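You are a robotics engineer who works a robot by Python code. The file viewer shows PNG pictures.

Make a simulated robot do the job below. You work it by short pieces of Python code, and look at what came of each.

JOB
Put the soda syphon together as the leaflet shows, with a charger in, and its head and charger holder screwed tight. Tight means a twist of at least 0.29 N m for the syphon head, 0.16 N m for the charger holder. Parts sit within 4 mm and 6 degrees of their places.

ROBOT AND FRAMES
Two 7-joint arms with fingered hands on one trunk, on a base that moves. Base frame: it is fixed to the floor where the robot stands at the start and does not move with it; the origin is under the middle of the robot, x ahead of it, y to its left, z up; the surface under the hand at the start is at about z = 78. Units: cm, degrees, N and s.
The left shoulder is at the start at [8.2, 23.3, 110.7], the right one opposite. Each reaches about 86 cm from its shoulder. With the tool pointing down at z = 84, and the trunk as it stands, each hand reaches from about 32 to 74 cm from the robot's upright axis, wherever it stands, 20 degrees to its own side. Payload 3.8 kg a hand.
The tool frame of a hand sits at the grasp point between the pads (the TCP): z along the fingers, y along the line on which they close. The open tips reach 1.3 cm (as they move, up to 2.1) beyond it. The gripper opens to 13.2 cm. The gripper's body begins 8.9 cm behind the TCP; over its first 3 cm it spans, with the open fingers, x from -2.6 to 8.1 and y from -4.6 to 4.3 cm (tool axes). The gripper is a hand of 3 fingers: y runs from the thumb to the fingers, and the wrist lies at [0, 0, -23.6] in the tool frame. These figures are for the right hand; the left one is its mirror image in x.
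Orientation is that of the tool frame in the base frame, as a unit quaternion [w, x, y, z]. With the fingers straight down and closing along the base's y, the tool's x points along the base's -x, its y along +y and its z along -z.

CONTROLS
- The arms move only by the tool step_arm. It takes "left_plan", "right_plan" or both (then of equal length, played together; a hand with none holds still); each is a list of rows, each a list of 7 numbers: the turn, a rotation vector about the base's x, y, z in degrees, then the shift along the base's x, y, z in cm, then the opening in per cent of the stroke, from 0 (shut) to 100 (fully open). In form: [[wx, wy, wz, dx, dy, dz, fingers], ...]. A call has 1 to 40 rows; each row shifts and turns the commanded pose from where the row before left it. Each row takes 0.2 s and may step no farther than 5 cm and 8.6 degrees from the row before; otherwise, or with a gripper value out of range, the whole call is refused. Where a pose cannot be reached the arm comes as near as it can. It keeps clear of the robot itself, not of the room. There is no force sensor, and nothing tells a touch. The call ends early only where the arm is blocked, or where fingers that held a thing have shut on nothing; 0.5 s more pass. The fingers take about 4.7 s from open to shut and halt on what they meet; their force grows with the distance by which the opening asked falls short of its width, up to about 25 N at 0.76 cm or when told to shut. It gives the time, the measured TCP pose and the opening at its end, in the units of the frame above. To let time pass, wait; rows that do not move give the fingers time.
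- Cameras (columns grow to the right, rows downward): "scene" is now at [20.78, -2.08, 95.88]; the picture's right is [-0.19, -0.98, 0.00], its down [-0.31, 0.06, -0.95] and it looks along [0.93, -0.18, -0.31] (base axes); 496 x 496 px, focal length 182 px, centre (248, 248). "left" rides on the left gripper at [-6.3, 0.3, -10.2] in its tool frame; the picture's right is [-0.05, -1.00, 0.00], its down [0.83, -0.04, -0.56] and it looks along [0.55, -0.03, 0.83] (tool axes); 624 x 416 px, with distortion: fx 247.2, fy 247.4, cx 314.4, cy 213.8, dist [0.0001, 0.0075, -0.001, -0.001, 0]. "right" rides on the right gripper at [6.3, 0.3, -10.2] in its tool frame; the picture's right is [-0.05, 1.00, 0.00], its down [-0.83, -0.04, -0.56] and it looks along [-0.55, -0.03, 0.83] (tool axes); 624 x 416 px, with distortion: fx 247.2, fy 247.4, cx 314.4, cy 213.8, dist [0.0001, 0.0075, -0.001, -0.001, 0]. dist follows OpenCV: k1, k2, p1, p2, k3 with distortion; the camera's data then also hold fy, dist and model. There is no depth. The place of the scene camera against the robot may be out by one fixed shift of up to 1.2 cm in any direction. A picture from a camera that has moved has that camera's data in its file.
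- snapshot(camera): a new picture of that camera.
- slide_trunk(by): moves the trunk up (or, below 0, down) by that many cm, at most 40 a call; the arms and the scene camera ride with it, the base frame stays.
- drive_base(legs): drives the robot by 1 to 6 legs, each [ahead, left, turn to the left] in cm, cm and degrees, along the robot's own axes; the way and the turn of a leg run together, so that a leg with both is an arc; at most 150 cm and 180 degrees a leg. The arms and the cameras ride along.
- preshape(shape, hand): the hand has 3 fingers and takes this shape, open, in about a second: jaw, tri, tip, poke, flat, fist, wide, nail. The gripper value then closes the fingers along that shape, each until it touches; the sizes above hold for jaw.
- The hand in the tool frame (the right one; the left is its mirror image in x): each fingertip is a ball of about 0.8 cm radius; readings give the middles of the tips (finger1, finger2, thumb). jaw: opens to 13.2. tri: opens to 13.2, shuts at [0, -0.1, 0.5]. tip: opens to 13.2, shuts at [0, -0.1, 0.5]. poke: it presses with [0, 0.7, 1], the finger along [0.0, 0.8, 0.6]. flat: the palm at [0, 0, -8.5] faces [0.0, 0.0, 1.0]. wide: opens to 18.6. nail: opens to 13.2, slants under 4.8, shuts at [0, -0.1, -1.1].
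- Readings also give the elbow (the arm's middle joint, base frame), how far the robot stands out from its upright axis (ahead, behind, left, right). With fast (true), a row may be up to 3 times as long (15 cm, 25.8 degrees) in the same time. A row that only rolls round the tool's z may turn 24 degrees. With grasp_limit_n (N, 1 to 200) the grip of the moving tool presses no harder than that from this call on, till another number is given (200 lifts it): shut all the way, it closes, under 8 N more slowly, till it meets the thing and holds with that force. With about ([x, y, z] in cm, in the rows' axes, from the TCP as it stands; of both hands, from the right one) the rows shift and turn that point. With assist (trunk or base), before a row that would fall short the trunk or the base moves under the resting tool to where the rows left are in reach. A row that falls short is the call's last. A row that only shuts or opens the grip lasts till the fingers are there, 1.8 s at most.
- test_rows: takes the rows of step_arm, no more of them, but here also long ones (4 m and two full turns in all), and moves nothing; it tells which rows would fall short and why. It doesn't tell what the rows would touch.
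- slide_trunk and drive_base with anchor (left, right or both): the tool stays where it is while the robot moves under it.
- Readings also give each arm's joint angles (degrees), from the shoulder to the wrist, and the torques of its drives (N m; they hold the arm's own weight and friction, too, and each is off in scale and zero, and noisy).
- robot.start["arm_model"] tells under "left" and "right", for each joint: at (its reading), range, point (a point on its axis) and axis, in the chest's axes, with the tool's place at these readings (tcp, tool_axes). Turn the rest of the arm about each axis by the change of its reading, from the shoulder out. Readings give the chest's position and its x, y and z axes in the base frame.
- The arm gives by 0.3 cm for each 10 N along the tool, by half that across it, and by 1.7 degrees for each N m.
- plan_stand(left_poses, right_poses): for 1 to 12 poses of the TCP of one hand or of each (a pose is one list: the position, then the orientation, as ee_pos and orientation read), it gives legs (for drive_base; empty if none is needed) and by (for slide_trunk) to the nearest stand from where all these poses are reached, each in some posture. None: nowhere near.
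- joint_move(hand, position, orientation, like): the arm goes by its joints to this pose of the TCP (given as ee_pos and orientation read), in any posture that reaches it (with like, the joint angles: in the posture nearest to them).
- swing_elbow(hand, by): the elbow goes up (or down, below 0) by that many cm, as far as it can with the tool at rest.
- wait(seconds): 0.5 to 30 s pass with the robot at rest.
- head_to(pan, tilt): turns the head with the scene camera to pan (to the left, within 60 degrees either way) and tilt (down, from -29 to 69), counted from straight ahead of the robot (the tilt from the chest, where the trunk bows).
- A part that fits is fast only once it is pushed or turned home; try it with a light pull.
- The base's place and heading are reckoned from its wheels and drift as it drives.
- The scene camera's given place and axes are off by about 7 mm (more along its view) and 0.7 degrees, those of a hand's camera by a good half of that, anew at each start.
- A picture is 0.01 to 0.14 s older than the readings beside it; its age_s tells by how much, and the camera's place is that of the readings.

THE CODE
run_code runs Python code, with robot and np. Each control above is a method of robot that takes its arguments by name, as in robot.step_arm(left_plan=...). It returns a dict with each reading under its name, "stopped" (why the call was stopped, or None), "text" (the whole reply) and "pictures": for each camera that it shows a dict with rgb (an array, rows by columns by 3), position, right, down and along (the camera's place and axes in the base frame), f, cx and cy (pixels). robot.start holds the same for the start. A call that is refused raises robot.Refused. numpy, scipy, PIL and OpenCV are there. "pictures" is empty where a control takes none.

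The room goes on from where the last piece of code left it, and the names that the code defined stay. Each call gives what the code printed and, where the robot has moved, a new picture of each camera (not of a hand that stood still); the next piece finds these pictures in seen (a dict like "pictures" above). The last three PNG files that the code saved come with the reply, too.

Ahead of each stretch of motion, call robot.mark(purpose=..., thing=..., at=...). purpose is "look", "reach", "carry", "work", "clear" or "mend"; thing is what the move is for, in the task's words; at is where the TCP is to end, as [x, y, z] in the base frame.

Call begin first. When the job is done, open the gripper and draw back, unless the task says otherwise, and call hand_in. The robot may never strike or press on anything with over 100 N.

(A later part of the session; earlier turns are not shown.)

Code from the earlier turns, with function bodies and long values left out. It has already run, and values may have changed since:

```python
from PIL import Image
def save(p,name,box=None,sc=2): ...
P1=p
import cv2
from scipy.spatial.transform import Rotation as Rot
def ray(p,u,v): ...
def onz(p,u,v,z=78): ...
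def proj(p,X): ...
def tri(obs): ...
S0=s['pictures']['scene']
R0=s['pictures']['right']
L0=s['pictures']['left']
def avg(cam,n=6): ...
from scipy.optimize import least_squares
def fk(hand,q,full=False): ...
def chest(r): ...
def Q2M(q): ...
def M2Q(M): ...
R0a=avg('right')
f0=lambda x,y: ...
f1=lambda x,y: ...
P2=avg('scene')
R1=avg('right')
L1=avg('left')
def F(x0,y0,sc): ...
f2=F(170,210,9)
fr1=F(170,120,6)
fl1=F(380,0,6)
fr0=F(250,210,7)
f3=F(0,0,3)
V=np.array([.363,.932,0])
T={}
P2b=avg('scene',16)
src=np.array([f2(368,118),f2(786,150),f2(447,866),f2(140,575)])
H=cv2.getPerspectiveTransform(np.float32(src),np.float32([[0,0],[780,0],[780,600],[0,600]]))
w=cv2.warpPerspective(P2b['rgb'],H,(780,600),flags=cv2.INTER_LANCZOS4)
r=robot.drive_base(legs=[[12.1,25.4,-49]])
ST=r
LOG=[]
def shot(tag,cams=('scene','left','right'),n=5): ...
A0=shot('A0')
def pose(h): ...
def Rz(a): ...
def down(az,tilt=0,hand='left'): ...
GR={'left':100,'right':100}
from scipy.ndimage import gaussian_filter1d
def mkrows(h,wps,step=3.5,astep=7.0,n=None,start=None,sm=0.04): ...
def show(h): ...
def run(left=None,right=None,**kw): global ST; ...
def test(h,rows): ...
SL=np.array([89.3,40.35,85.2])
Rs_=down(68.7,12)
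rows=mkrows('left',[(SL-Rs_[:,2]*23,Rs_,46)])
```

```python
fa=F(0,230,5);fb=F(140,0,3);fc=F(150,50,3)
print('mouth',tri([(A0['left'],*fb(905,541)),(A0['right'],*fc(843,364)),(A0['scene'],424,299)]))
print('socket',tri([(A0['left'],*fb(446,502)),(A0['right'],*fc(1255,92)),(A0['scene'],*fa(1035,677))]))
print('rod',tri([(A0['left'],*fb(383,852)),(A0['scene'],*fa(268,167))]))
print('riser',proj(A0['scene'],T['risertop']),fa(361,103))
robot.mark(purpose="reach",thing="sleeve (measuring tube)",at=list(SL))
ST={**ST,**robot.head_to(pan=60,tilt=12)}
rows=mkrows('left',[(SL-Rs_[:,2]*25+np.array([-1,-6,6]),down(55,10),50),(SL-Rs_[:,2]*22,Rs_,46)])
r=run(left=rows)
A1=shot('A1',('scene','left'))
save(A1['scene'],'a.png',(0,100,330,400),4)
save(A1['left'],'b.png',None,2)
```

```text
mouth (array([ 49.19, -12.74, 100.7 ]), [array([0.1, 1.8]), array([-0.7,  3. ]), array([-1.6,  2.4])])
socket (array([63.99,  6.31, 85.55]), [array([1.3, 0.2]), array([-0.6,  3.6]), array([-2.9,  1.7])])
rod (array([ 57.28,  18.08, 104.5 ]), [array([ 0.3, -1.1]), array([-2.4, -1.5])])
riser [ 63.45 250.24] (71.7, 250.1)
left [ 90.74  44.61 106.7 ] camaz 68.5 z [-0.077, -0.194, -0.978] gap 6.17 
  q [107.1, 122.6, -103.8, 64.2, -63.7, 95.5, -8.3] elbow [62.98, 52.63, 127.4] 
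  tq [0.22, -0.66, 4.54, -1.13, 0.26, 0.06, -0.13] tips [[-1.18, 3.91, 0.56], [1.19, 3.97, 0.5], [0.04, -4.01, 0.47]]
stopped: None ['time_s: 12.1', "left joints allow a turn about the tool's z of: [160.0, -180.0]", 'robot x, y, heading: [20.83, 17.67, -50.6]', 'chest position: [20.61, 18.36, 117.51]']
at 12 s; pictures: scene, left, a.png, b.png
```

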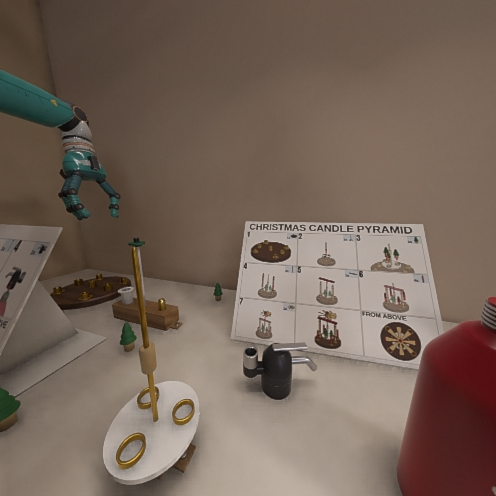

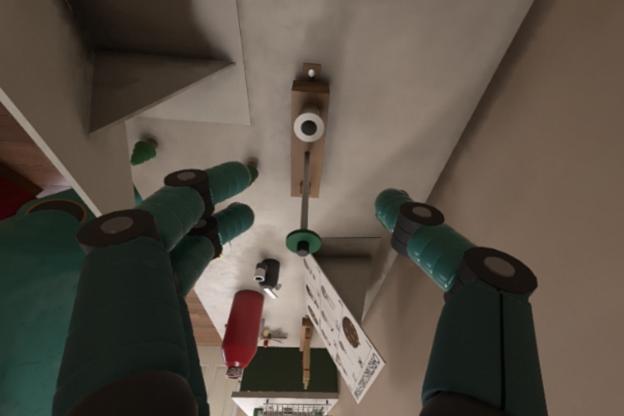

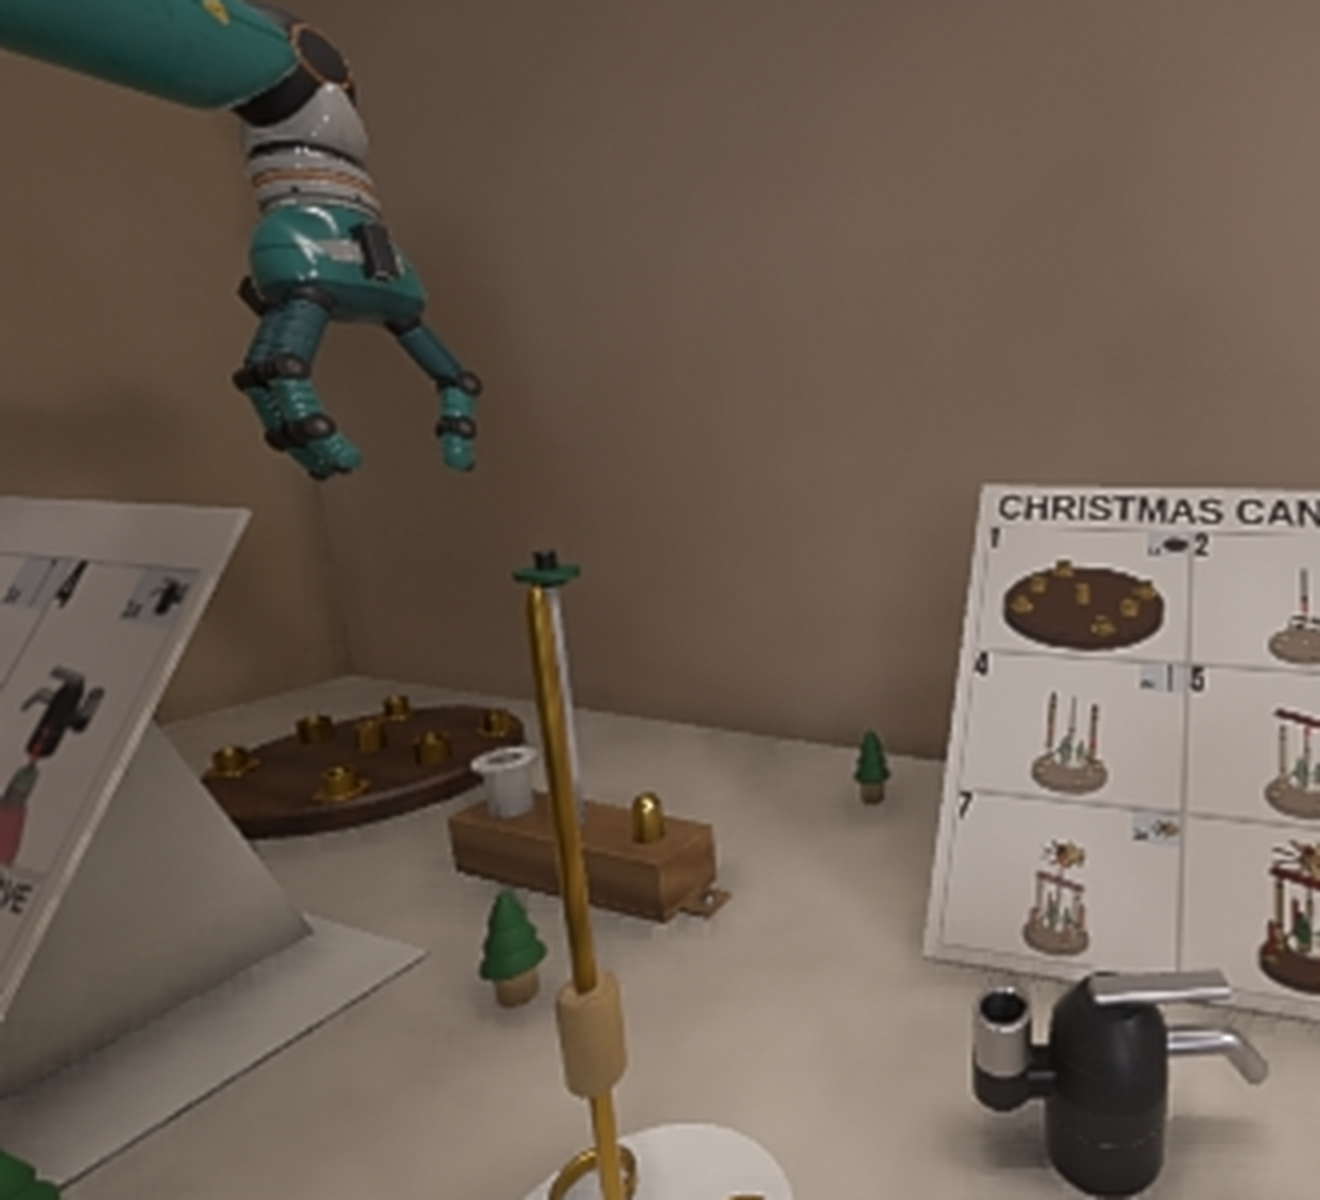

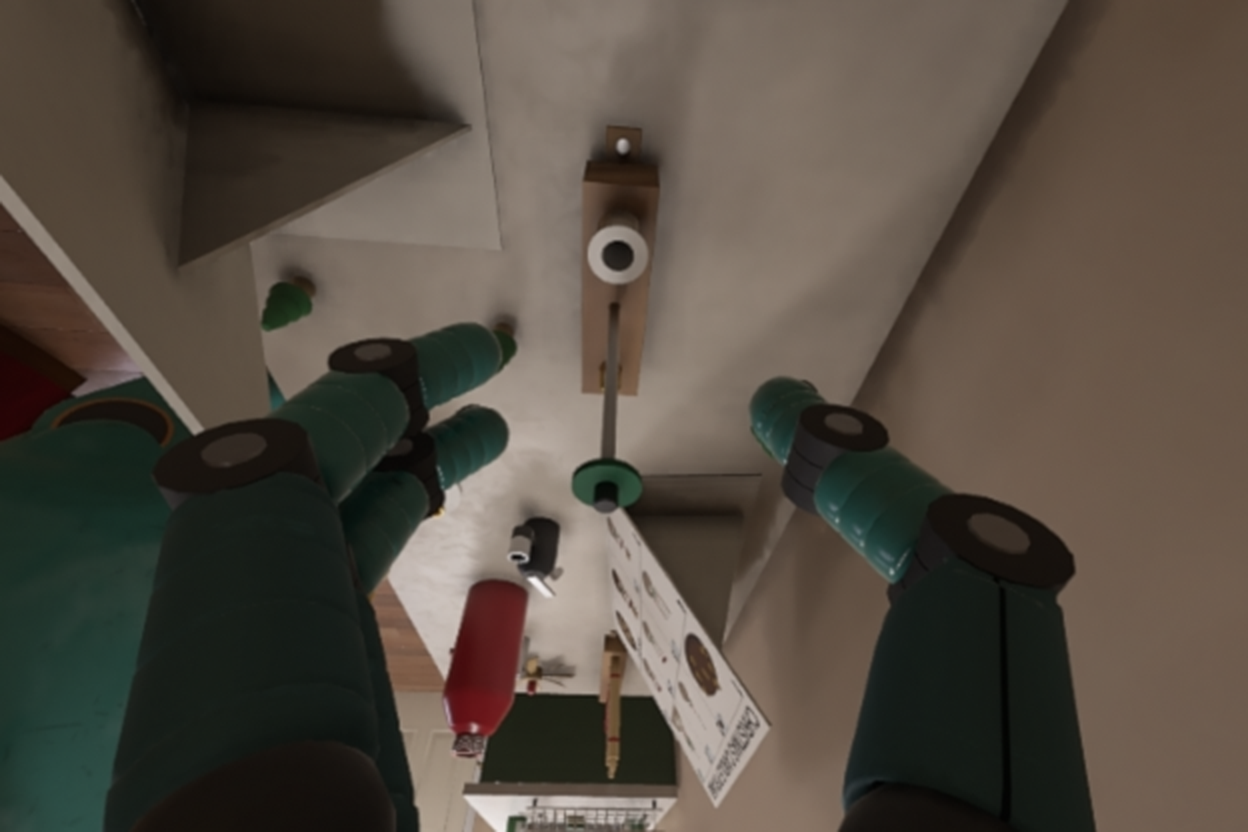

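```python
def toolpt(d,h,u,v,x):
    p=d[h];P=np.array(d['st'][h+'_ee_pos']);R=Q2M(d['st'][h+'_orientation'])
    o=R.T@(p['position']-P);dd=R.T@ray(p,u,v);return o+dd*(x-o[0])/dd[0]
print('thumb dip',toolpt(A1,'left',843/2,424/2,-.9),'pip',toolpt(A1,'left',998/2,533/2,-1.05))
print('thumb open dip',toolpt(A0,'left',968/2,431/2,-.9),'pip',toolpt(A0,'left',1002/2,535/2,-1.05))
print('finger dip',toolpt(A1,'left',373/2,352/2,-2.1),'pip',toolpt(A1,'left',233/2,450/2,-2.25))
save(A1['left'],'a.png',(260,55,360,275),7)
save(A1['scene'],'b.png',(100,225,200,335),12)
save(A1['scene'],'c.png',(45,125,145,225),12)
```

```text
thumb dip [-0.9  -4.55 -1.41] pip [-1.05 -5.78 -4.67]
thumb open dip [-0.9  -7.01 -1.88] pip [-1.05 -5.64 -4.98]
finger dip [-2.1   5.02 -1.44] pip [-2.25  5.37 -4.87]
at 12 s; pictures: a.png, b.png, c.png
```

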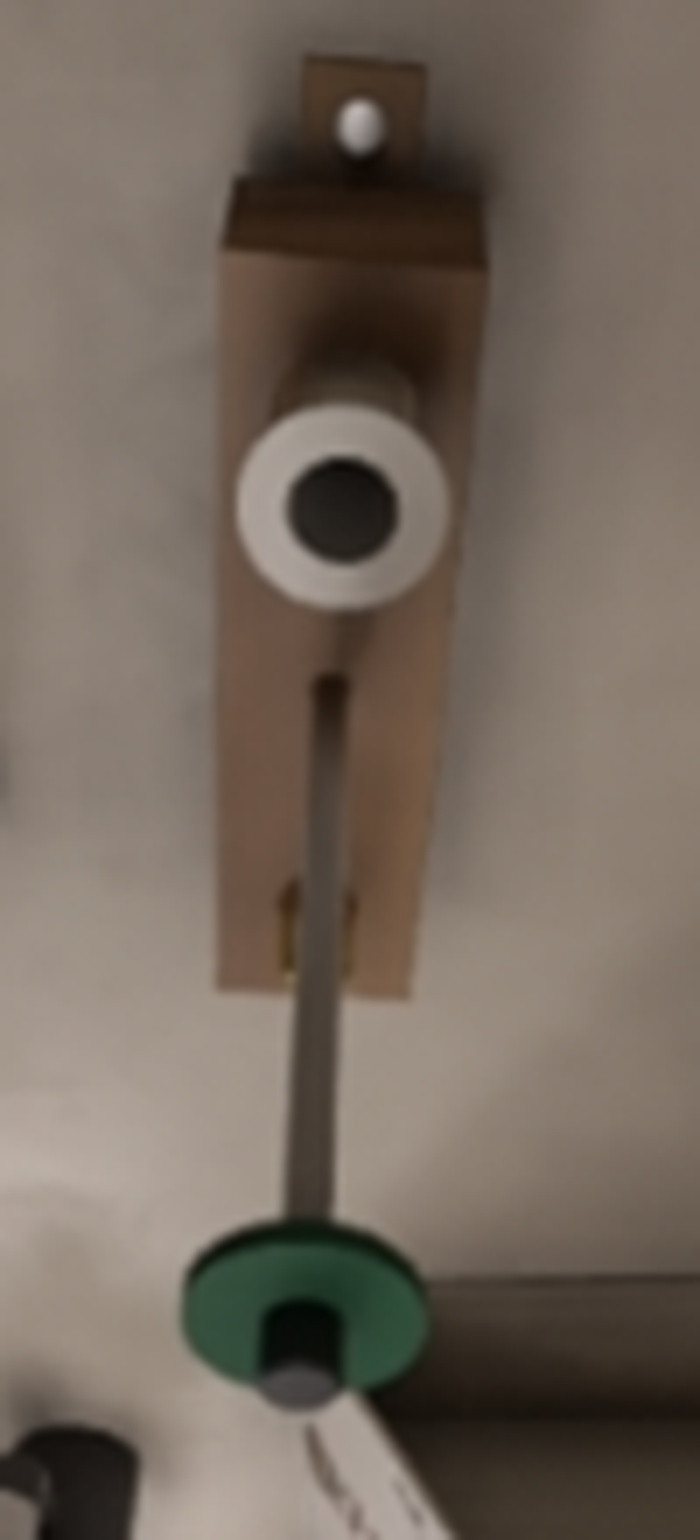

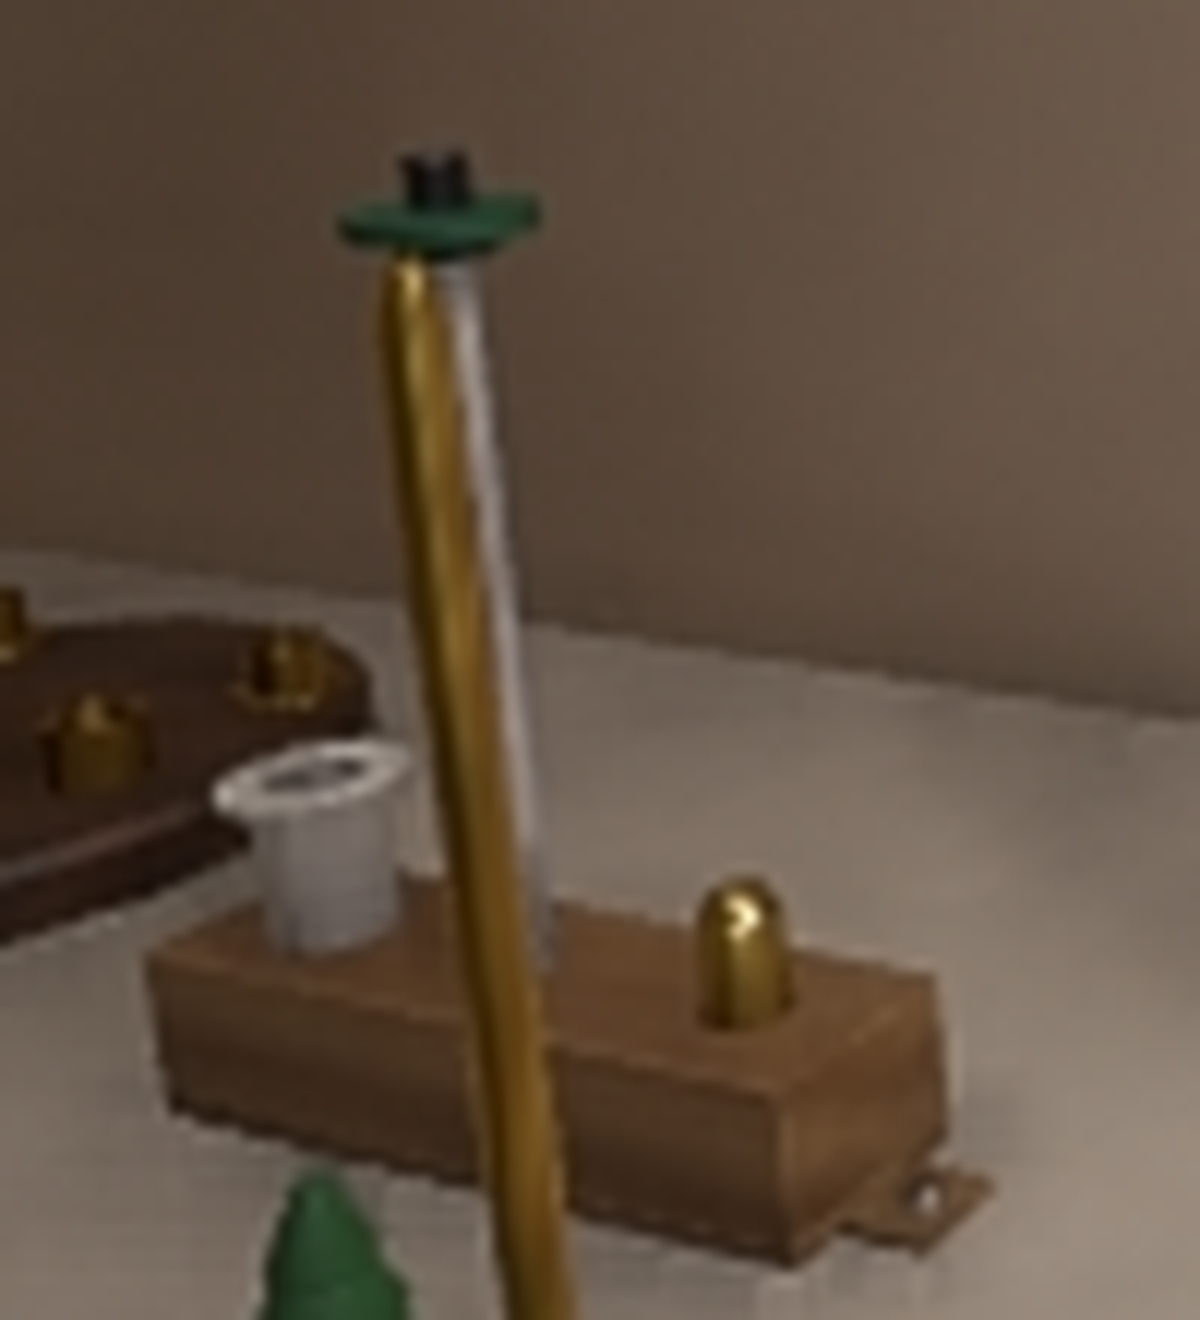

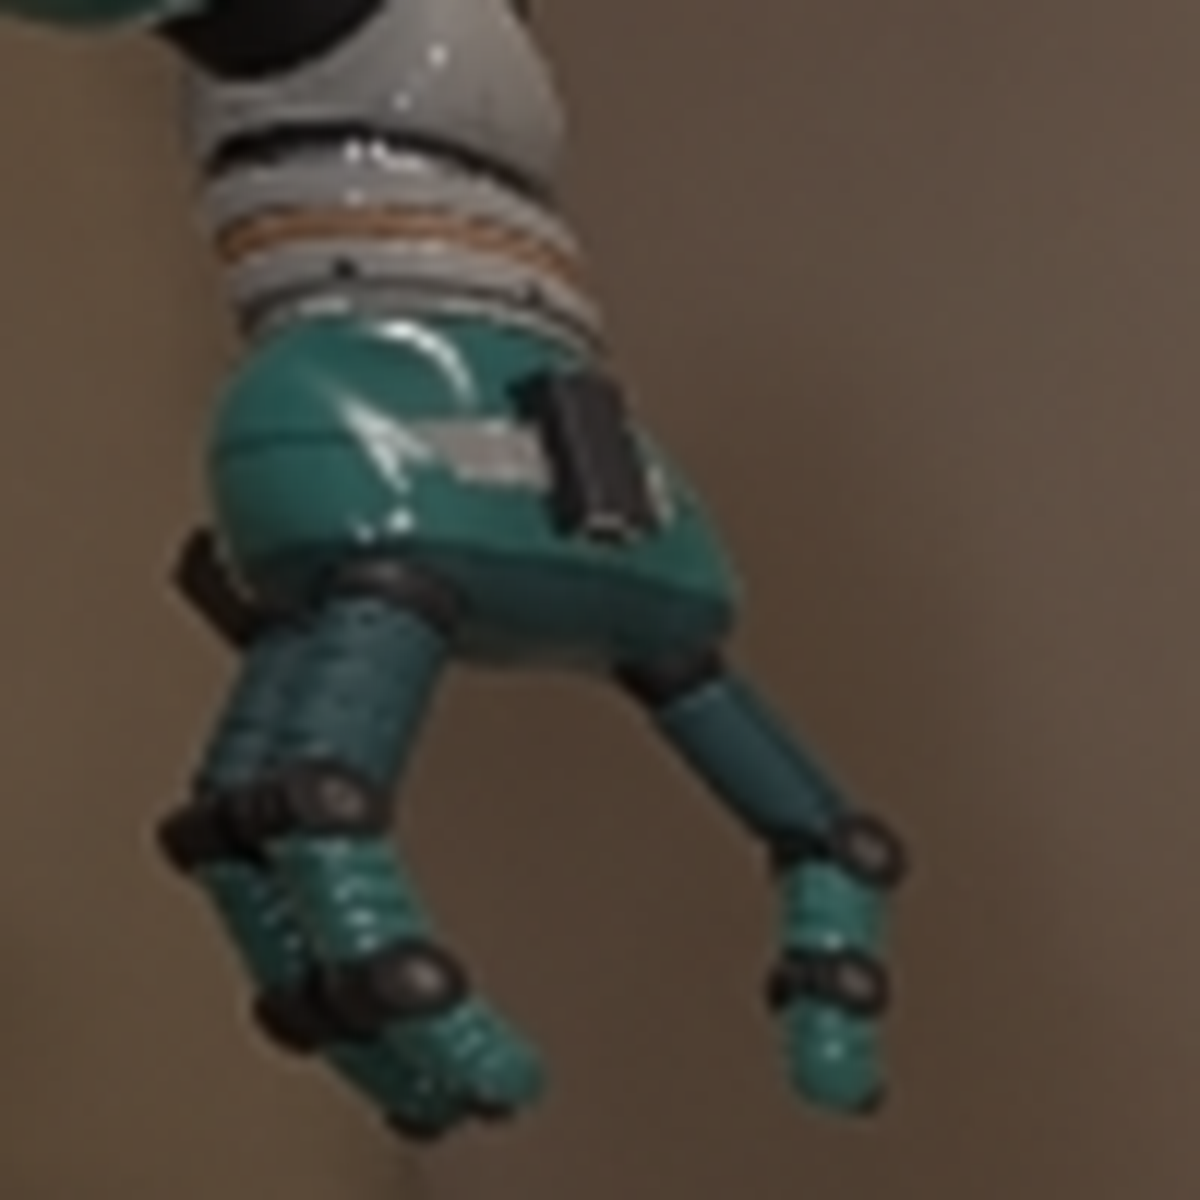

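```python
from scipy.ndimage import map_coordinates, gaussian_filter
from PIL import ImageDraw
def circ(C,r,n=72,R=np.eye(3),a=None):
    a=np.linspace(0,2*np.pi,n,endpoint=False) if a is None else a
    return np.array(C)+r*(np.outer(np.cos(a),R[:,0])+np.outer(np.sin(a),R[:,1]))
def fitcirc(p,C,r,pol=0,w=2.5,ch=(1/3,1/3,1/3),a=None,fixr=False,R=np.eye(3),minmag=2.5):
    """pol=+1: brighter outside"""
    g=gaussian_filter(p['rgb'].astype(float)@np.array(ch),0.5);C=np.array(C,float)
    a=np.linspace(0,2*np.pi,72,endpoint=False) if a is None else np.radians(a)
    for it in range(3):
        q=proj(p,circ(C,r,a=a,R=R));t=proj(p,circ(C,r,a=a+.01,R=R))-q;nn=np.c_[t[:,1],-t[:,0]];nn/=np.linalg.norm(nn,axis=1)[:,None]
        nn*=np.sign(((q-proj(p,C))*nn).sum(1))[:,None]
        ss=np.arange(-w,w+.01,.1);E=[];W=[]
        for qi,ni in zip(q,nn):
            f=lambda o:map_coordinates(g,[qi[1]+(ss+o)*ni[1],qi[0]+(ss+o)*ni[0]],order=1)
            d=f(.5)-f(-.5);d=d*pol if pol else abs(d);k=d.argmax();m=np.clip(d-.6*d[k],0,None)*(abs(ss-ss[k])<1.3)
            E.append(qi+ni*((m*ss).sum()/max(m.sum(),1e-9)));W.append(d[k]>minmag and 0<k<len(ss)-1)
        E=np.array(E);W=np.array(W)
        fun=lambda x:((proj(p,circ(C+R[:,0]*x[0]+R[:,1]*x[1],r if fixr else r+x[2],a=a,R=R))-E)*nn).sum(1)[W]
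        o=least_squares(fun,[0,0,0],loss='cauchy',f_scale=.25);C=C+R[:,0]*o.x[0]+R[:,1]*o.x[1];r=r if fixr else r+o.x[2];w=min(w,1.5)
    return C,r,np.median(abs(o.fun)),W.sum()
OBS=[]  # (cam type, picture, name, u, v, sigma, stand)
def ob(c,p,n,uv,sg=.4,stand=1): OBS.append((c,p,n,uv[0],uv[1],sg,stand))
def obc(c,p,n,uv,z,r,pol,ch=(1/3,1/3,1/3),stand=1,sg=.2,**k):
    C,rr,e,m=fitcirc(p,onz(p,*uv,z),r,pol,ch=ch,**k);q=proj(p,C);print(n,c,C,'r %.3f e %.2f n %d'%(rr,e,m),q-uv);ob(c,p,n,q,sg,stand)
RED=(1,0,0)
obc('right',R0a,'mouth',fr0(312,550),100.5,1.35,1,RED,0);obc('right',R1,'mouth',fr1(773,710),100.5,1.35,1,RED,0);obc('left',L1,'mouth',fl1(1175,783),100.5,1.35,1,RED,0)
obc('left',A0['left'],'mouth',fb(905,541),100.5,1.35,1,RED);obc('right',A0['right'],'mouth',fc(843,364),100.5,1.35,1,RED);obc('scene',A0['scene'],'mouth',(424,299),100.5,1.35,1,RED)
obc('right',R0a,'socket',fr0(1166,414),85.4,.8,1,stand=0);obc('right',R1,'socket',fr1(1402,733),85.4,.8,1,stand=0)
obc('left',A0['left'],'socket',fb(446,502),85.4,.8,1);obc('right',A0['right'],'socket',fc(1255,92),85.4,.8,1);obc('scene',A0['scene'],'socket',fa(1035,677),85.4,.8,1)
g1=F(0,100,4);g2=F(260,55,7);g3=F(100,225,12);h2=F(0,0,2)
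obc('scene',A1['scene'],'socket',g1(1002,1005),85.4,.8,1)
obc('left',A1['left'],'sleeve',g2(342,507),85.7,1.8,-1,sg=.2);print(fitcirc(A1['left'],onz(A1['left'],*g2(342,509),85.7),.95,1))
ob('scene',A1['scene'],'sleeve',g3(314,773))
ob('left',A1['left'],'socket',h2(518,556),.6)
ob('left',A1['left'],'risertop',g2(300,1386));ob('scene',A1['scene'],'risertop',g3(436,155));ob('scene',A0['scene'],'risertop',fa(361,103))
for p,uv in[(S0,f0(215,165)),(P1,f1(1076,250)),(P2,f2(1055,232))]:ob('scene',p,'risertop',uv,.5,0)
ob('left',A1['left'],'leaffoot',h2(501,250));ob('scene',A1['scene'],'leaffoot',g1(428,952),.6);ob('scene',A0['scene'],'leaffoot',fa(158,720),.6)
for p,uv in[(S0,f3(212,759)),(P1,f1(868,783)),(P2,f2(846,750))]:ob('scene',p,'leaffoot',uv,.7,0)
ob('left',A1['left'],'rackA',g2(217,990));ob('scene',A1['scene'],'rackA',g3(778,1100));ob('scene',A0['scene'],'rackA',fa(552,540))
ob('left',A1['left'],'rackB',g2(410,998));ob('scene',A1['scene'],'rackB',g3(937,975));ob('scene',A0['scene'],'rackB',fa(638,474))
ob('left',A1['left'],'rackC',g2(221,250));ob('scene',A1['scene'],'rackC',g3(145,958));ob('scene',A0['scene'],'rackC',fa(198,507))
ob('left',A1['left'],'candleTL',h2(771,727));ob('scene',A1['scene'],'candleTL',g1(983,485));ob('left',A0['left'],'candleTL',(79.5,75.5),1)
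ob('scene',A1['scene'],'candleBL',g1(922,957));ob('scene',A0['scene'],'candleBL',fa(944,620));ob('left',A0['left'],'candleBL',fb(298,402),.6);ob('right',A0['right'],'candleBL',fc(1321,160))
ob('right',A0['right'],'candleBR',fc(670,513));ob('right',R1,'candleBR',fr1(402,660),.4,0);ob('left',L1,'candleBR',fl1(1408,78),.4,0)
ob('right',A0['right'],'hole',fc(242,283));ob('left',A0['left'],'hole',fb(1169,398));ob('right',R0,'hole',h2(265,114),.4,0);ob('left',L1,'hole',fl1(880,1152),.4,0);ob('left',L0,'hole',F(260,130,4)(1169,316),.4,0)
ob('left',A0['left'],'rod',fb(383,850),.7);ob('scene',A0['scene'],'rod',fa(268,170),.6);ob('scene',A1['scene'],'rod',g3(406,258),.6)
for p,uv in[(S0,f3(217,397)),(P1,f1(1217,35)),(P2,f2(1174,232))]:ob('scene',p,'rod',uv,.6,0)
CAL={c:np.zeros(6) for c in('left','right','scene')};CAL['shift']=np.zeros(3)
def fix(p,c,cal=None,hd=None):
    cal=cal or CAL;x=cal[c];M=np.c_[p['right'],p['down'],p['along']];q=dict(p)
    q['position']=p['position']+M@x[:3]
    if c=='scene': q['position']=q['position']+Rz(ST['robot x, y, heading'][2] if hd is None else hd)@cal['shift']
    M=M@Rot.from_rotvec(np.radians(x[3:])).as_matrix();q['right'],q['down'],q['along']=M.T;return q
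KNOWN={}
HD={0:0.,1:-50.6}
def BA(verbose=True):
    names=sorted({o[2] for o in OBS}-set(KNOWN));X0=[tri([(o[1],o[3],o[4]) for o in OBS if o[2]==n])[0] for n in names]
    pics=list({id(o[1]):o[1] for o in OBS});ns=len(HD)
    def un(x):
        cal={'left':x[0:6],'right':x[6:12],'scene':x[12:18],'shift':x[18:21]};k=21+3*ns
        return cal,x[21:k].reshape(-1,3),dict(zip(names,x[k:k+3*len(names)].reshape(-1,3))),x[k+3*len(names):].reshape(-1,6)
    def fun(x):
        cal,b,P,pp=un(x);P.update(KNOWN);res=[];cache={}
        for c,p,n,u,v,sg,st in OBS:
            if id(p) not in cache: cache[id(p)]=fix(p,c,{**cal,c:cal[c]+pp[pics.index(id(p))]},HD[st])
            X=Rz(b[st,2])@P[n]+[b[st,0],b[st,1],0]
            res+=list((proj(cache[id(p)],X)-[u,v])/sg)
        sb=np.ones((ns,3))*2;sb[-1]=1e-3
        return np.r_[res,x[:21]/([.25]*3+[.3]*3+[.25]*3+[.3]*3+[.4,.4,.7]+[.5]*3+[.6]*3),(b/sb).ravel(),(pp/([.04]*3+[.07]*3)).ravel()]
    o=least_squares(fun,np.r_[np.zeros(21+3*ns),np.ravel(X0),np.zeros(6*len(pics))],loss='soft_l1',f_scale=2,max_nfev=12)
    cal,b,P,pp=un(o.x);sd=np.sqrt(np.diag(np.linalg.inv(o.jac.T@o.jac)));cs,_,Ps,_=un(sd)
    CAL.update(cal)
    for k in cal:print(k,cal[k],'+-',cs[k])
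    print('base',b.ravel(),'cost',o.cost,len(OBS))
    for n in P:print(n,P[n],Ps[n])
    for i,ob_ in enumerate(OBS):
        if abs(o.fun[2*i:2*i+2]).max()>2:print('  out',i,ob_[0],ob_[2],ob_[6],o.fun[2*i:2*i+2]*ob_[5])
    return P
PT=BA()
```

```text
mouth right [ 49.28 -12.27 100.5 ] r 1.408 e 0.04 n 72 [-0.05  0.36]
mouth right [ 49.38 -12.18 100.5 ] r 1.395 e 0.04 n 72 [0.2  0.32]
mouth left [ 49.52 -12.35 100.5 ] r 1.396 e 0.07 n 71 [-0.28  0.3 ]
mouth left [ 49.21 -12.86 100.5 ] r 1.369 e 0.05 n 72 [0.14 0.56]
mouth right [ 49.25 -12.58 100.5 ] r 1.405 e 0.05 n 72 [0.17 1.34]
mouth scene [ 49.91 -13.92 100.5 ] r 1.424 e 0.10 n 72 [-1.99 -0.5 ]
socket right [63.42  7.26 85.4 ] r 0.892 e 0.22 n 72 [-0.09  0.36]
socket right [63.69  7.49 85.4 ] r 0.889 e 0.14 n 72 [0.74 0.03]
socket left [64.11  6.63 85.4 ] r 0.842 e 0.12 n 72 [-0.08  0.64]
socket right [63.8   6.56 85.4 ] r 0.918 e 0.10 n 72 [-0.11  0.86]
socket scene [64.35  5.91 85.4 ] r 0.911 e 0.11 n 72 [-0.32  0.1 ]
socket scene [64.32  6.03 85.4 ] r 0.897 e 0.13 n 72 [0.19 0.62]
sleeve left [87.82 38.89 85.7 ] r 1.925 e 0.07 n 72 [0.09 0.59]
(array([87.82, 38.87, 85.7 ]), np.float64(1.0063724128606015), np.float64(0.034184313296688376), np.int64(72))
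left [ 0.11  0.12  0.16 -0.    0.02  0.13] +- [0.17 0.17 0.18 0.16 0.15 0.18]
right [ 0.    0.11  0.15 -0.02 -0.01  0.11] +- [0.18 0.17 0.19 0.12 0.17 0.17]
scene [-0.14  0.06 -0.25  0.05 -0.06 -0.  ] +- [0.27 0.33 0.21 0.15 0.21 0.11]
shift [-0.26  0.02 -0.01] +- [0.29 0.26 0.37]
base [-0.09  0.09  0.42 -0.    0.    0.  ] cost 139.60016021221833 57
candleBL [75.33  9.93 79.13] [0.19 0.15 0.3 ]
candleBR [ 63.66 -29.73  78.01] [0.38 0.35 0.59]
candleTL [ 89.72   5.42 104.67] [0.17 0.18 0.22]
hole [ 29.32 -32.69  78.99] [0.23 0.33 0.44]
leaffoot [78.38 38.64 78.66] [0.15 0.13 0.28]
mouth [ 49.33 -12.71 100.65] [0.14 0.16 0.21]
rackA [80.1  25.78 82.46] [0.15 0.12 0.27]
rackB [84.67 23.95 82.47] [0.16 0.14 0.27]
rackC [87.11 42.3  82.47] [0.17 0.13 0.28]
risertop [ 85.97  33.31 100.89] [0.15 0.14 0.22]
rod [ 57.3   18.69 104.17] [0.2  0.16 0.21]
sleeve [88.16 38.72 86.23] [0.16 0.13 0.28]
socket [63.91  6.48 85.44] [0.12 0.14 0.25]
  out 3 left mouth 1 [-0.98 -0.01]
  out 4 right mouth 1 [-0.    0.41]
  out 5 scene mouth 1 [-2.38 -0.  ]
  out 6 right socket 0 [-0.66  0.18]
  out 7 right socket 0 [-1.09  0.05]
  out 8 left socket 1 [0.6  0.05]
  out 10 scene socket 1 [-0.4  -0.12]
  out 36 left candleTL 1 [-1.12 -0.01]
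  out 38 left candleTL 1 [-1.24 -2.73]
  out 44 right candleBR 0 [ 0.97 -1.68]
  out 45 left candleBR 0 [-0.15 -2.37]
  out 46 right hole 1 [0.27 0.96]
  out 47 left hole 1 [ 0.57 -1.85]
  out 49 left hole 0 [-1.09 -0.17]
  out 51 left rod 1 [-2.06  0.03]
  out 54 scene rod 0 [-1.59  0.02]
at 12 s; pictures: none, as the robot has not moved
```

```python
CAL={c:np.zeros(10) for c in('left','right','scene')};CAL['shift']=np.zeros(3)
def fix(p,c,cal=None,hd=None):
    cal=cal or CAL;x=cal[c];M=np.c_[p['right'],p['down'],p['along']];q=dict(p)
    q['position']=p['position']+M@x[:3]
    if c=='scene': q['position']=q['position']+Rz(ST['robot x, y, heading'][2] if hd is None else hd)@cal['shift']
    M=M@Rot.from_rotvec(np.radians(x[3:6])).as_matrix();q['right'],q['down'],q['along']=M.T
    q['fy']=p.get('fy',p['f'])*(1+x[6]/100);q['f']=p['f']*(1+x[6]/100);q['dist']=np.array(p.get('dist',np.zeros(5)))+[x[7]/100,0,0,0,0]
    q['cx']=p['cx']+x[8];q['cy']=p['cy']+x[9]
    return q
def BA(pp_s=(.04,.07),intr=(1,.7,1.5,1.5),quiet=False):
    names=sorted({o[2] for o in OBS}-set(KNOWN));X0=[tri([(o[1],o[3],o[4]) for o in OBS if o[2]==n])[0] for n in names]
    pics=list({id(o[1]):o[1] for o in OBS});ns=len(HD)
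    def un(x):
        cal={'left':x[0:10],'right':x[10:20],'scene':x[20:30],'shift':x[30:33]};k=33+3*ns
        return cal,x[33:k].reshape(-1,3),dict(zip(names,x[k:k+3*len(names)].reshape(-1,3))),x[k+3*len(names):].reshape(-1,6)
    def fun(x):
        cal,b,P,pp=un(x);res=[];cache={};RB=[Rz(a) for a in b[:,2]]
        for c,p,n,u,v,sg,st in OBS:
            if n in KNOWN: res+=list((proj(fix(p,c,cal,HD[st]),KNOWN[n])-[u,v])/sg);continue
            if id(p) not in cache: cache[id(p)]=fix(p,c,{**cal,c:cal[c]+np.r_[pp[pics.index(id(p))],0,0,0,0]},HD[st])
            X=RB[st]@P[n]+[b[st,0],b[st,1],0]
            res+=list((proj(cache[id(p)],X)-[u,v])/sg)
        sb=np.ones((ns,3))*2;sb[-1]=1e-3;hc=[.25]*3+[.3]*3+list(intr)
        return np.r_[res,x[:33]/(hc+hc+[.4,.4,.7]+[.5]*3+list(intr)+[.6]*3),(b/sb).ravel(),(pp/([pp_s[0]]*3+[pp_s[1]]*3)).ravel()]
    o=least_squares(fun,np.r_[np.zeros(33+3*ns),np.ravel(X0),np.zeros(6*len(pics))],loss='soft_l1',f_scale=2,max_nfev=20,x_scale='jac')
    cal,b,P,pp=un(o.x);sd=np.sqrt(np.diag(np.linalg.inv(o.jac.T@o.jac)));cs,_,Ps,_=un(sd)
    CAL.update(cal)
    for k in cal:print(k,cal[k],'+-',cs[k])
    print('base',b.ravel(),'cost',o.cost,len(OBS),o.nfev)
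    if not quiet:
        for n in P:print(n,P[n],Ps[n])
    for i,ob_ in enumerate(OBS):
        if abs(o.fun[2*i:2*i+2]).max()>2:print('  out',i,ob_[0],ob_[2],ob_[6],o.fun[2*i:2*i+2]*ob_[5])
    return P
PT=BA()
```

```text
left [-0.13  0.14  0.06  0.08  0.07  0.21  0.09 -0.25 -1.24  0.4 ] +- [0.17 0.18 0.2  0.2  0.21 0.18 0.47 0.42 0.97 1.  ]
right [-0.4   0.1   0.03  0.07  0.26  0.01  0.51 -0.12  0.92  0.42] +- [0.2  0.17 0.2  0.22 0.19 0.17 0.5  0.33 0.9  1.04]
scene [-0.04  0.15 -0.63  0.04 -0.05 -0.09 -0.15 -0.19  0.53  0.51] +- [0.27 0.34 0.26 0.24 0.25 0.11 0.47 0.29 0.71 0.86]
shift [-0.33  0.19 -0.3 ] +- [0.27 0.26 0.38]
base [ 0.13 -0.7   1.12 -0.    0.   -0.  ] cost 13.142296553403899 57 20
candleBL [75.51 10.14 78.42] [0.17 0.14 0.32]
candleBR [ 62.95 -29.98  78.33] [0.22 0.3  0.37]
candleTL [ 89.76   5.67 104.56] [0.15 0.17 0.23]
hole [ 28.8  -32.73  78.97] [0.25 0.3  0.4 ]
leaffoot [78.06 38.76 78.38] [0.13 0.11 0.3 ]
mouth [ 49.   -12.87 100.42] [0.14 0.17 0.23]
rackA [79.93 26.1  82.22] [0.12 0.11 0.29]
rackB [84.53 24.31 82.26] [0.13 0.12 0.29]
rackC [86.83 42.58 82.25] [0.15 0.12 0.3 ]
risertop [ 85.66  33.38 100.71] [0.14 0.13 0.24]
rod [ 56.85  18.79 103.97] [0.14 0.14 0.23]
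sleeve [87.97 38.97 86.11] [0.14 0.12 0.3 ]
socket [63.87  6.57 84.96] [0.1  0.13 0.28]
at 12 s; pictures: none, as the robot has not moved
```

```python
p=fix(A1['scene'],'scene');P,R=pose('left');o=R.T@(p['position']-P)
for uv in[(605,530),(660,510),(620,380)]:
    dd=R.T@ray(p,*F(45,125,12)(*uv));print('side box',o+dd*(0-o[1])/dd[1])
LC=tri([(fix(A1['scene'],'scene'),*g1(250,510))]+[(dict(fix(q,'scene',hd=0),**{k:Rz(-1.12)@(fix(q,'scene',hd=0)[k]-([.13,-.7,0] if k=='position' else 0)) for k in('position','right','down','along')}),*uv) for q,uv in[(P1,f1(803,143)),(P2,f2(786,150))]]);print(LC);LC=LC[0]
def segd(a,b,c,d,n=40):
    t=np.linspace(0,1,n)[:,None];A=np.array(a)*(1-t)+np.array(b)*t;B=np.array(c)*(1-t)+np.array(d)*t
    return np.linalg.norm(A[:,None]-B[None],axis=2).min()
def clear(h='left'):
    cp,cR=chest(ST);_,_,pts=fk(h,ST[h+'_joint angles'],True);pts=pts@cR.T+cp
    obs={'leaflet':(LC,LC+39*V),'rod':(PT['rod'],PT['rod']-[0,0,20]),'candleleaf':(PT['candleTL'],PT['candleTL']+PT['candleBR']-PT['candleBL']),'bottle':(PT['mouth']+[0,0,3],PT['mouth']-[0,0,20])}
    print({k:(round(segd(pts[1],pts[3],*v),1),round(segd(pts[3],pts[5],*v),1)) for k,v in obs.items()})
SL=np.array([87.97,38.97,84.5]);Rs_=down(68,10)
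r=run(left=mkrows('left',[(SL-Rs_[:,2]*9,Rs_,42)],step=2.5));clear()
A2=shot('A2',('scene','left'))
save(A2['scene'],'a.png',(0,130,220,350),6)
```

```text
side box [  3.41   0.   -10.48]
side box [  5.1    0.   -10.42]
side box [  5.08   0.   -13.02]
(array([ 74.03,  39.9 , 104.48]), [array([ 0.1, -0.1]), array([ 0.1, -0. ]), array([-0.2,  0.1])])
left [88.65 40.54 93.28] camaz 67.8 z [-0.063, -0.163, -0.985] gap 5.64 
  q [106.4, 121.9, -124.4, 81.6, -59.8, 69.0, -2.7] elbow [62.94, 52.76, 126.32] 
  tq [1.12, -1.01, 5.45, -1.64, 0.19, 0.1, -0.07] tips [[-1.22, 3.58, 0.49], [1.21, 3.62, 0.51], [0.02, -3.81, 0.37]]
stopped: None ['time_s: 14.0', "left joints allow a turn about the tool's z of: [170.0, -170.0]", 'robot x, y, heading: [20.83, 17.67, -50.6]', 'chest position: [20.61, 18.35, 117.51]']
{'leaflet': (np.float64(26.4), np.float64(15.9)), 'rod': (np.float64(24.4), np.float64(39.7)), 'candleleaf': (np.float64(54.7), np.float64(40.5)), 'bottle': (np.float64(46.2), np.float64(69.8))}
at 14 s; pictures: scene, left, a.png
```

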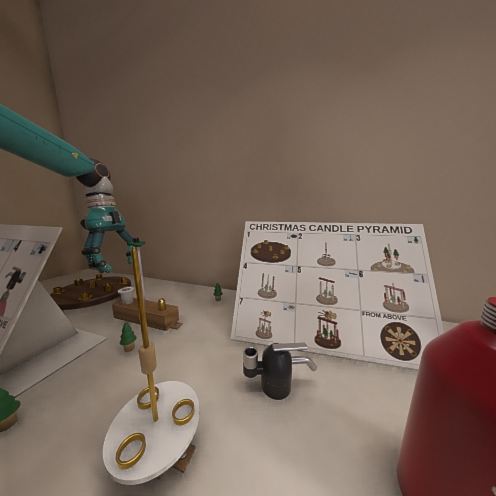

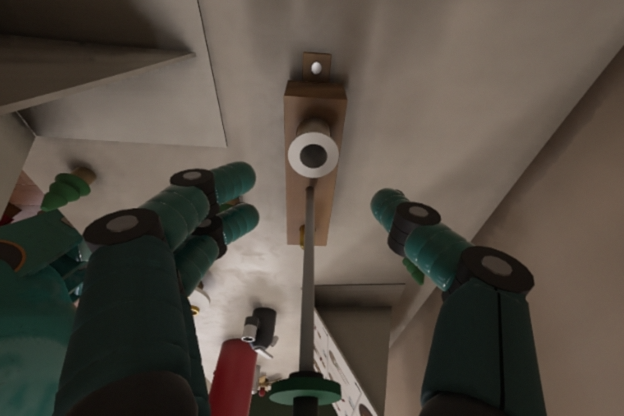

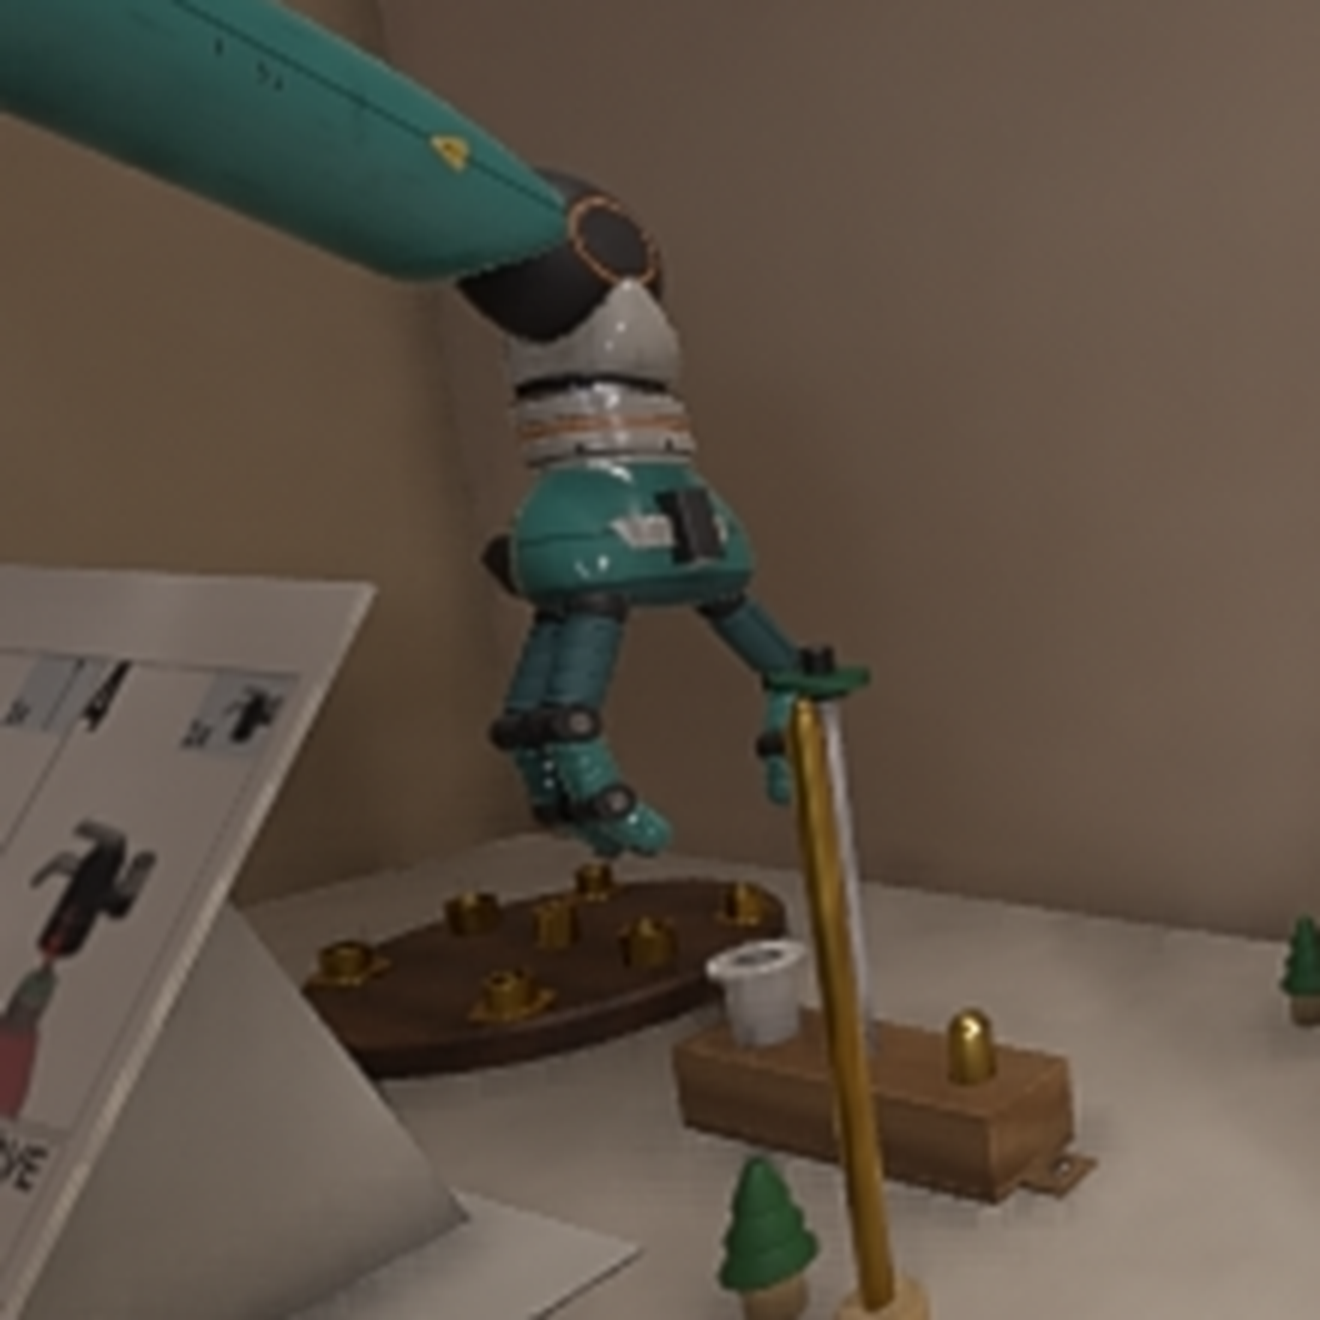

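```python
def overlay(p,curves,name,box,sc,gain=1.3):
    im=Image.fromarray(np.clip(p['rgb']*gain,0,255).astype(np.uint8)).crop(box);im=im.resize((im.width*sc,im.height*sc),Image.LANCZOS);d=ImageDraw.Draw(im)
    for i,c in enumerate(curves):
        q=(np.atleast_2d(proj(p,c))+.5-box[:2])*sc
        for x,y in q:d.ellipse([x-1,y-1,x+1,y+1],fill=['yellow','cyan','magenta','lime','orange'][i%5])
    im.save(name)
def tipsW(d,h):
    return np.array(d['st'][h+'_ee_pos'])+np.array(d['st'][h+'_fingertips'])@Q2M(d['st'][h+'_orientation']).T
def facing(p,X):
    z=X-p['position'];z/=np.linalg.norm(z);x=p['right']-z*(p['right']@z);x/=np.linalg.norm(x);return np.c_[x,np.cross(z,x),z]
p=fix(A2['left'],'left')
print(fitcirc(p,PT['sleeve'],1.9,-1),fitcirc(p,PT['sleeve'],1.0,1))
overlay(p,[circ(X,.8,R=facing(p,X)) for X in tipsW(A2,'left')]+[circ(PT['sleeve'],1.9),np.array([PT[k] for k in('rackA','rackB','rackC','leaffoot')])],'a.png',(190,80,430,260),6,1.6)
p=fix(A0['scene'],'scene')
overlay(p,[circ(X,.8,24,R=facing(p,X)) for X in tipsW(A0,'left')],'b.png',(225,60,345,160),11,1.6)
p=fix(A0['right'],'right')
overlay(p,[circ(X,.8,R=facing(p,X)) for X in tipsW(A0,'right')],'c.png',(130,130,530,240),4,1.4)
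```

```text
(array([87.97, 38.89, 86.11]), np.float64(1.8867894734857715), np.float64(0.07119534567589095), np.int64(72)) (array([87.98, 38.89, 86.11]), np.float64(1.0052784731232782), np.float64(0.055075900558846924), np.int64(72))
at 14 s; pictures: a.png, b.png, c.png
```

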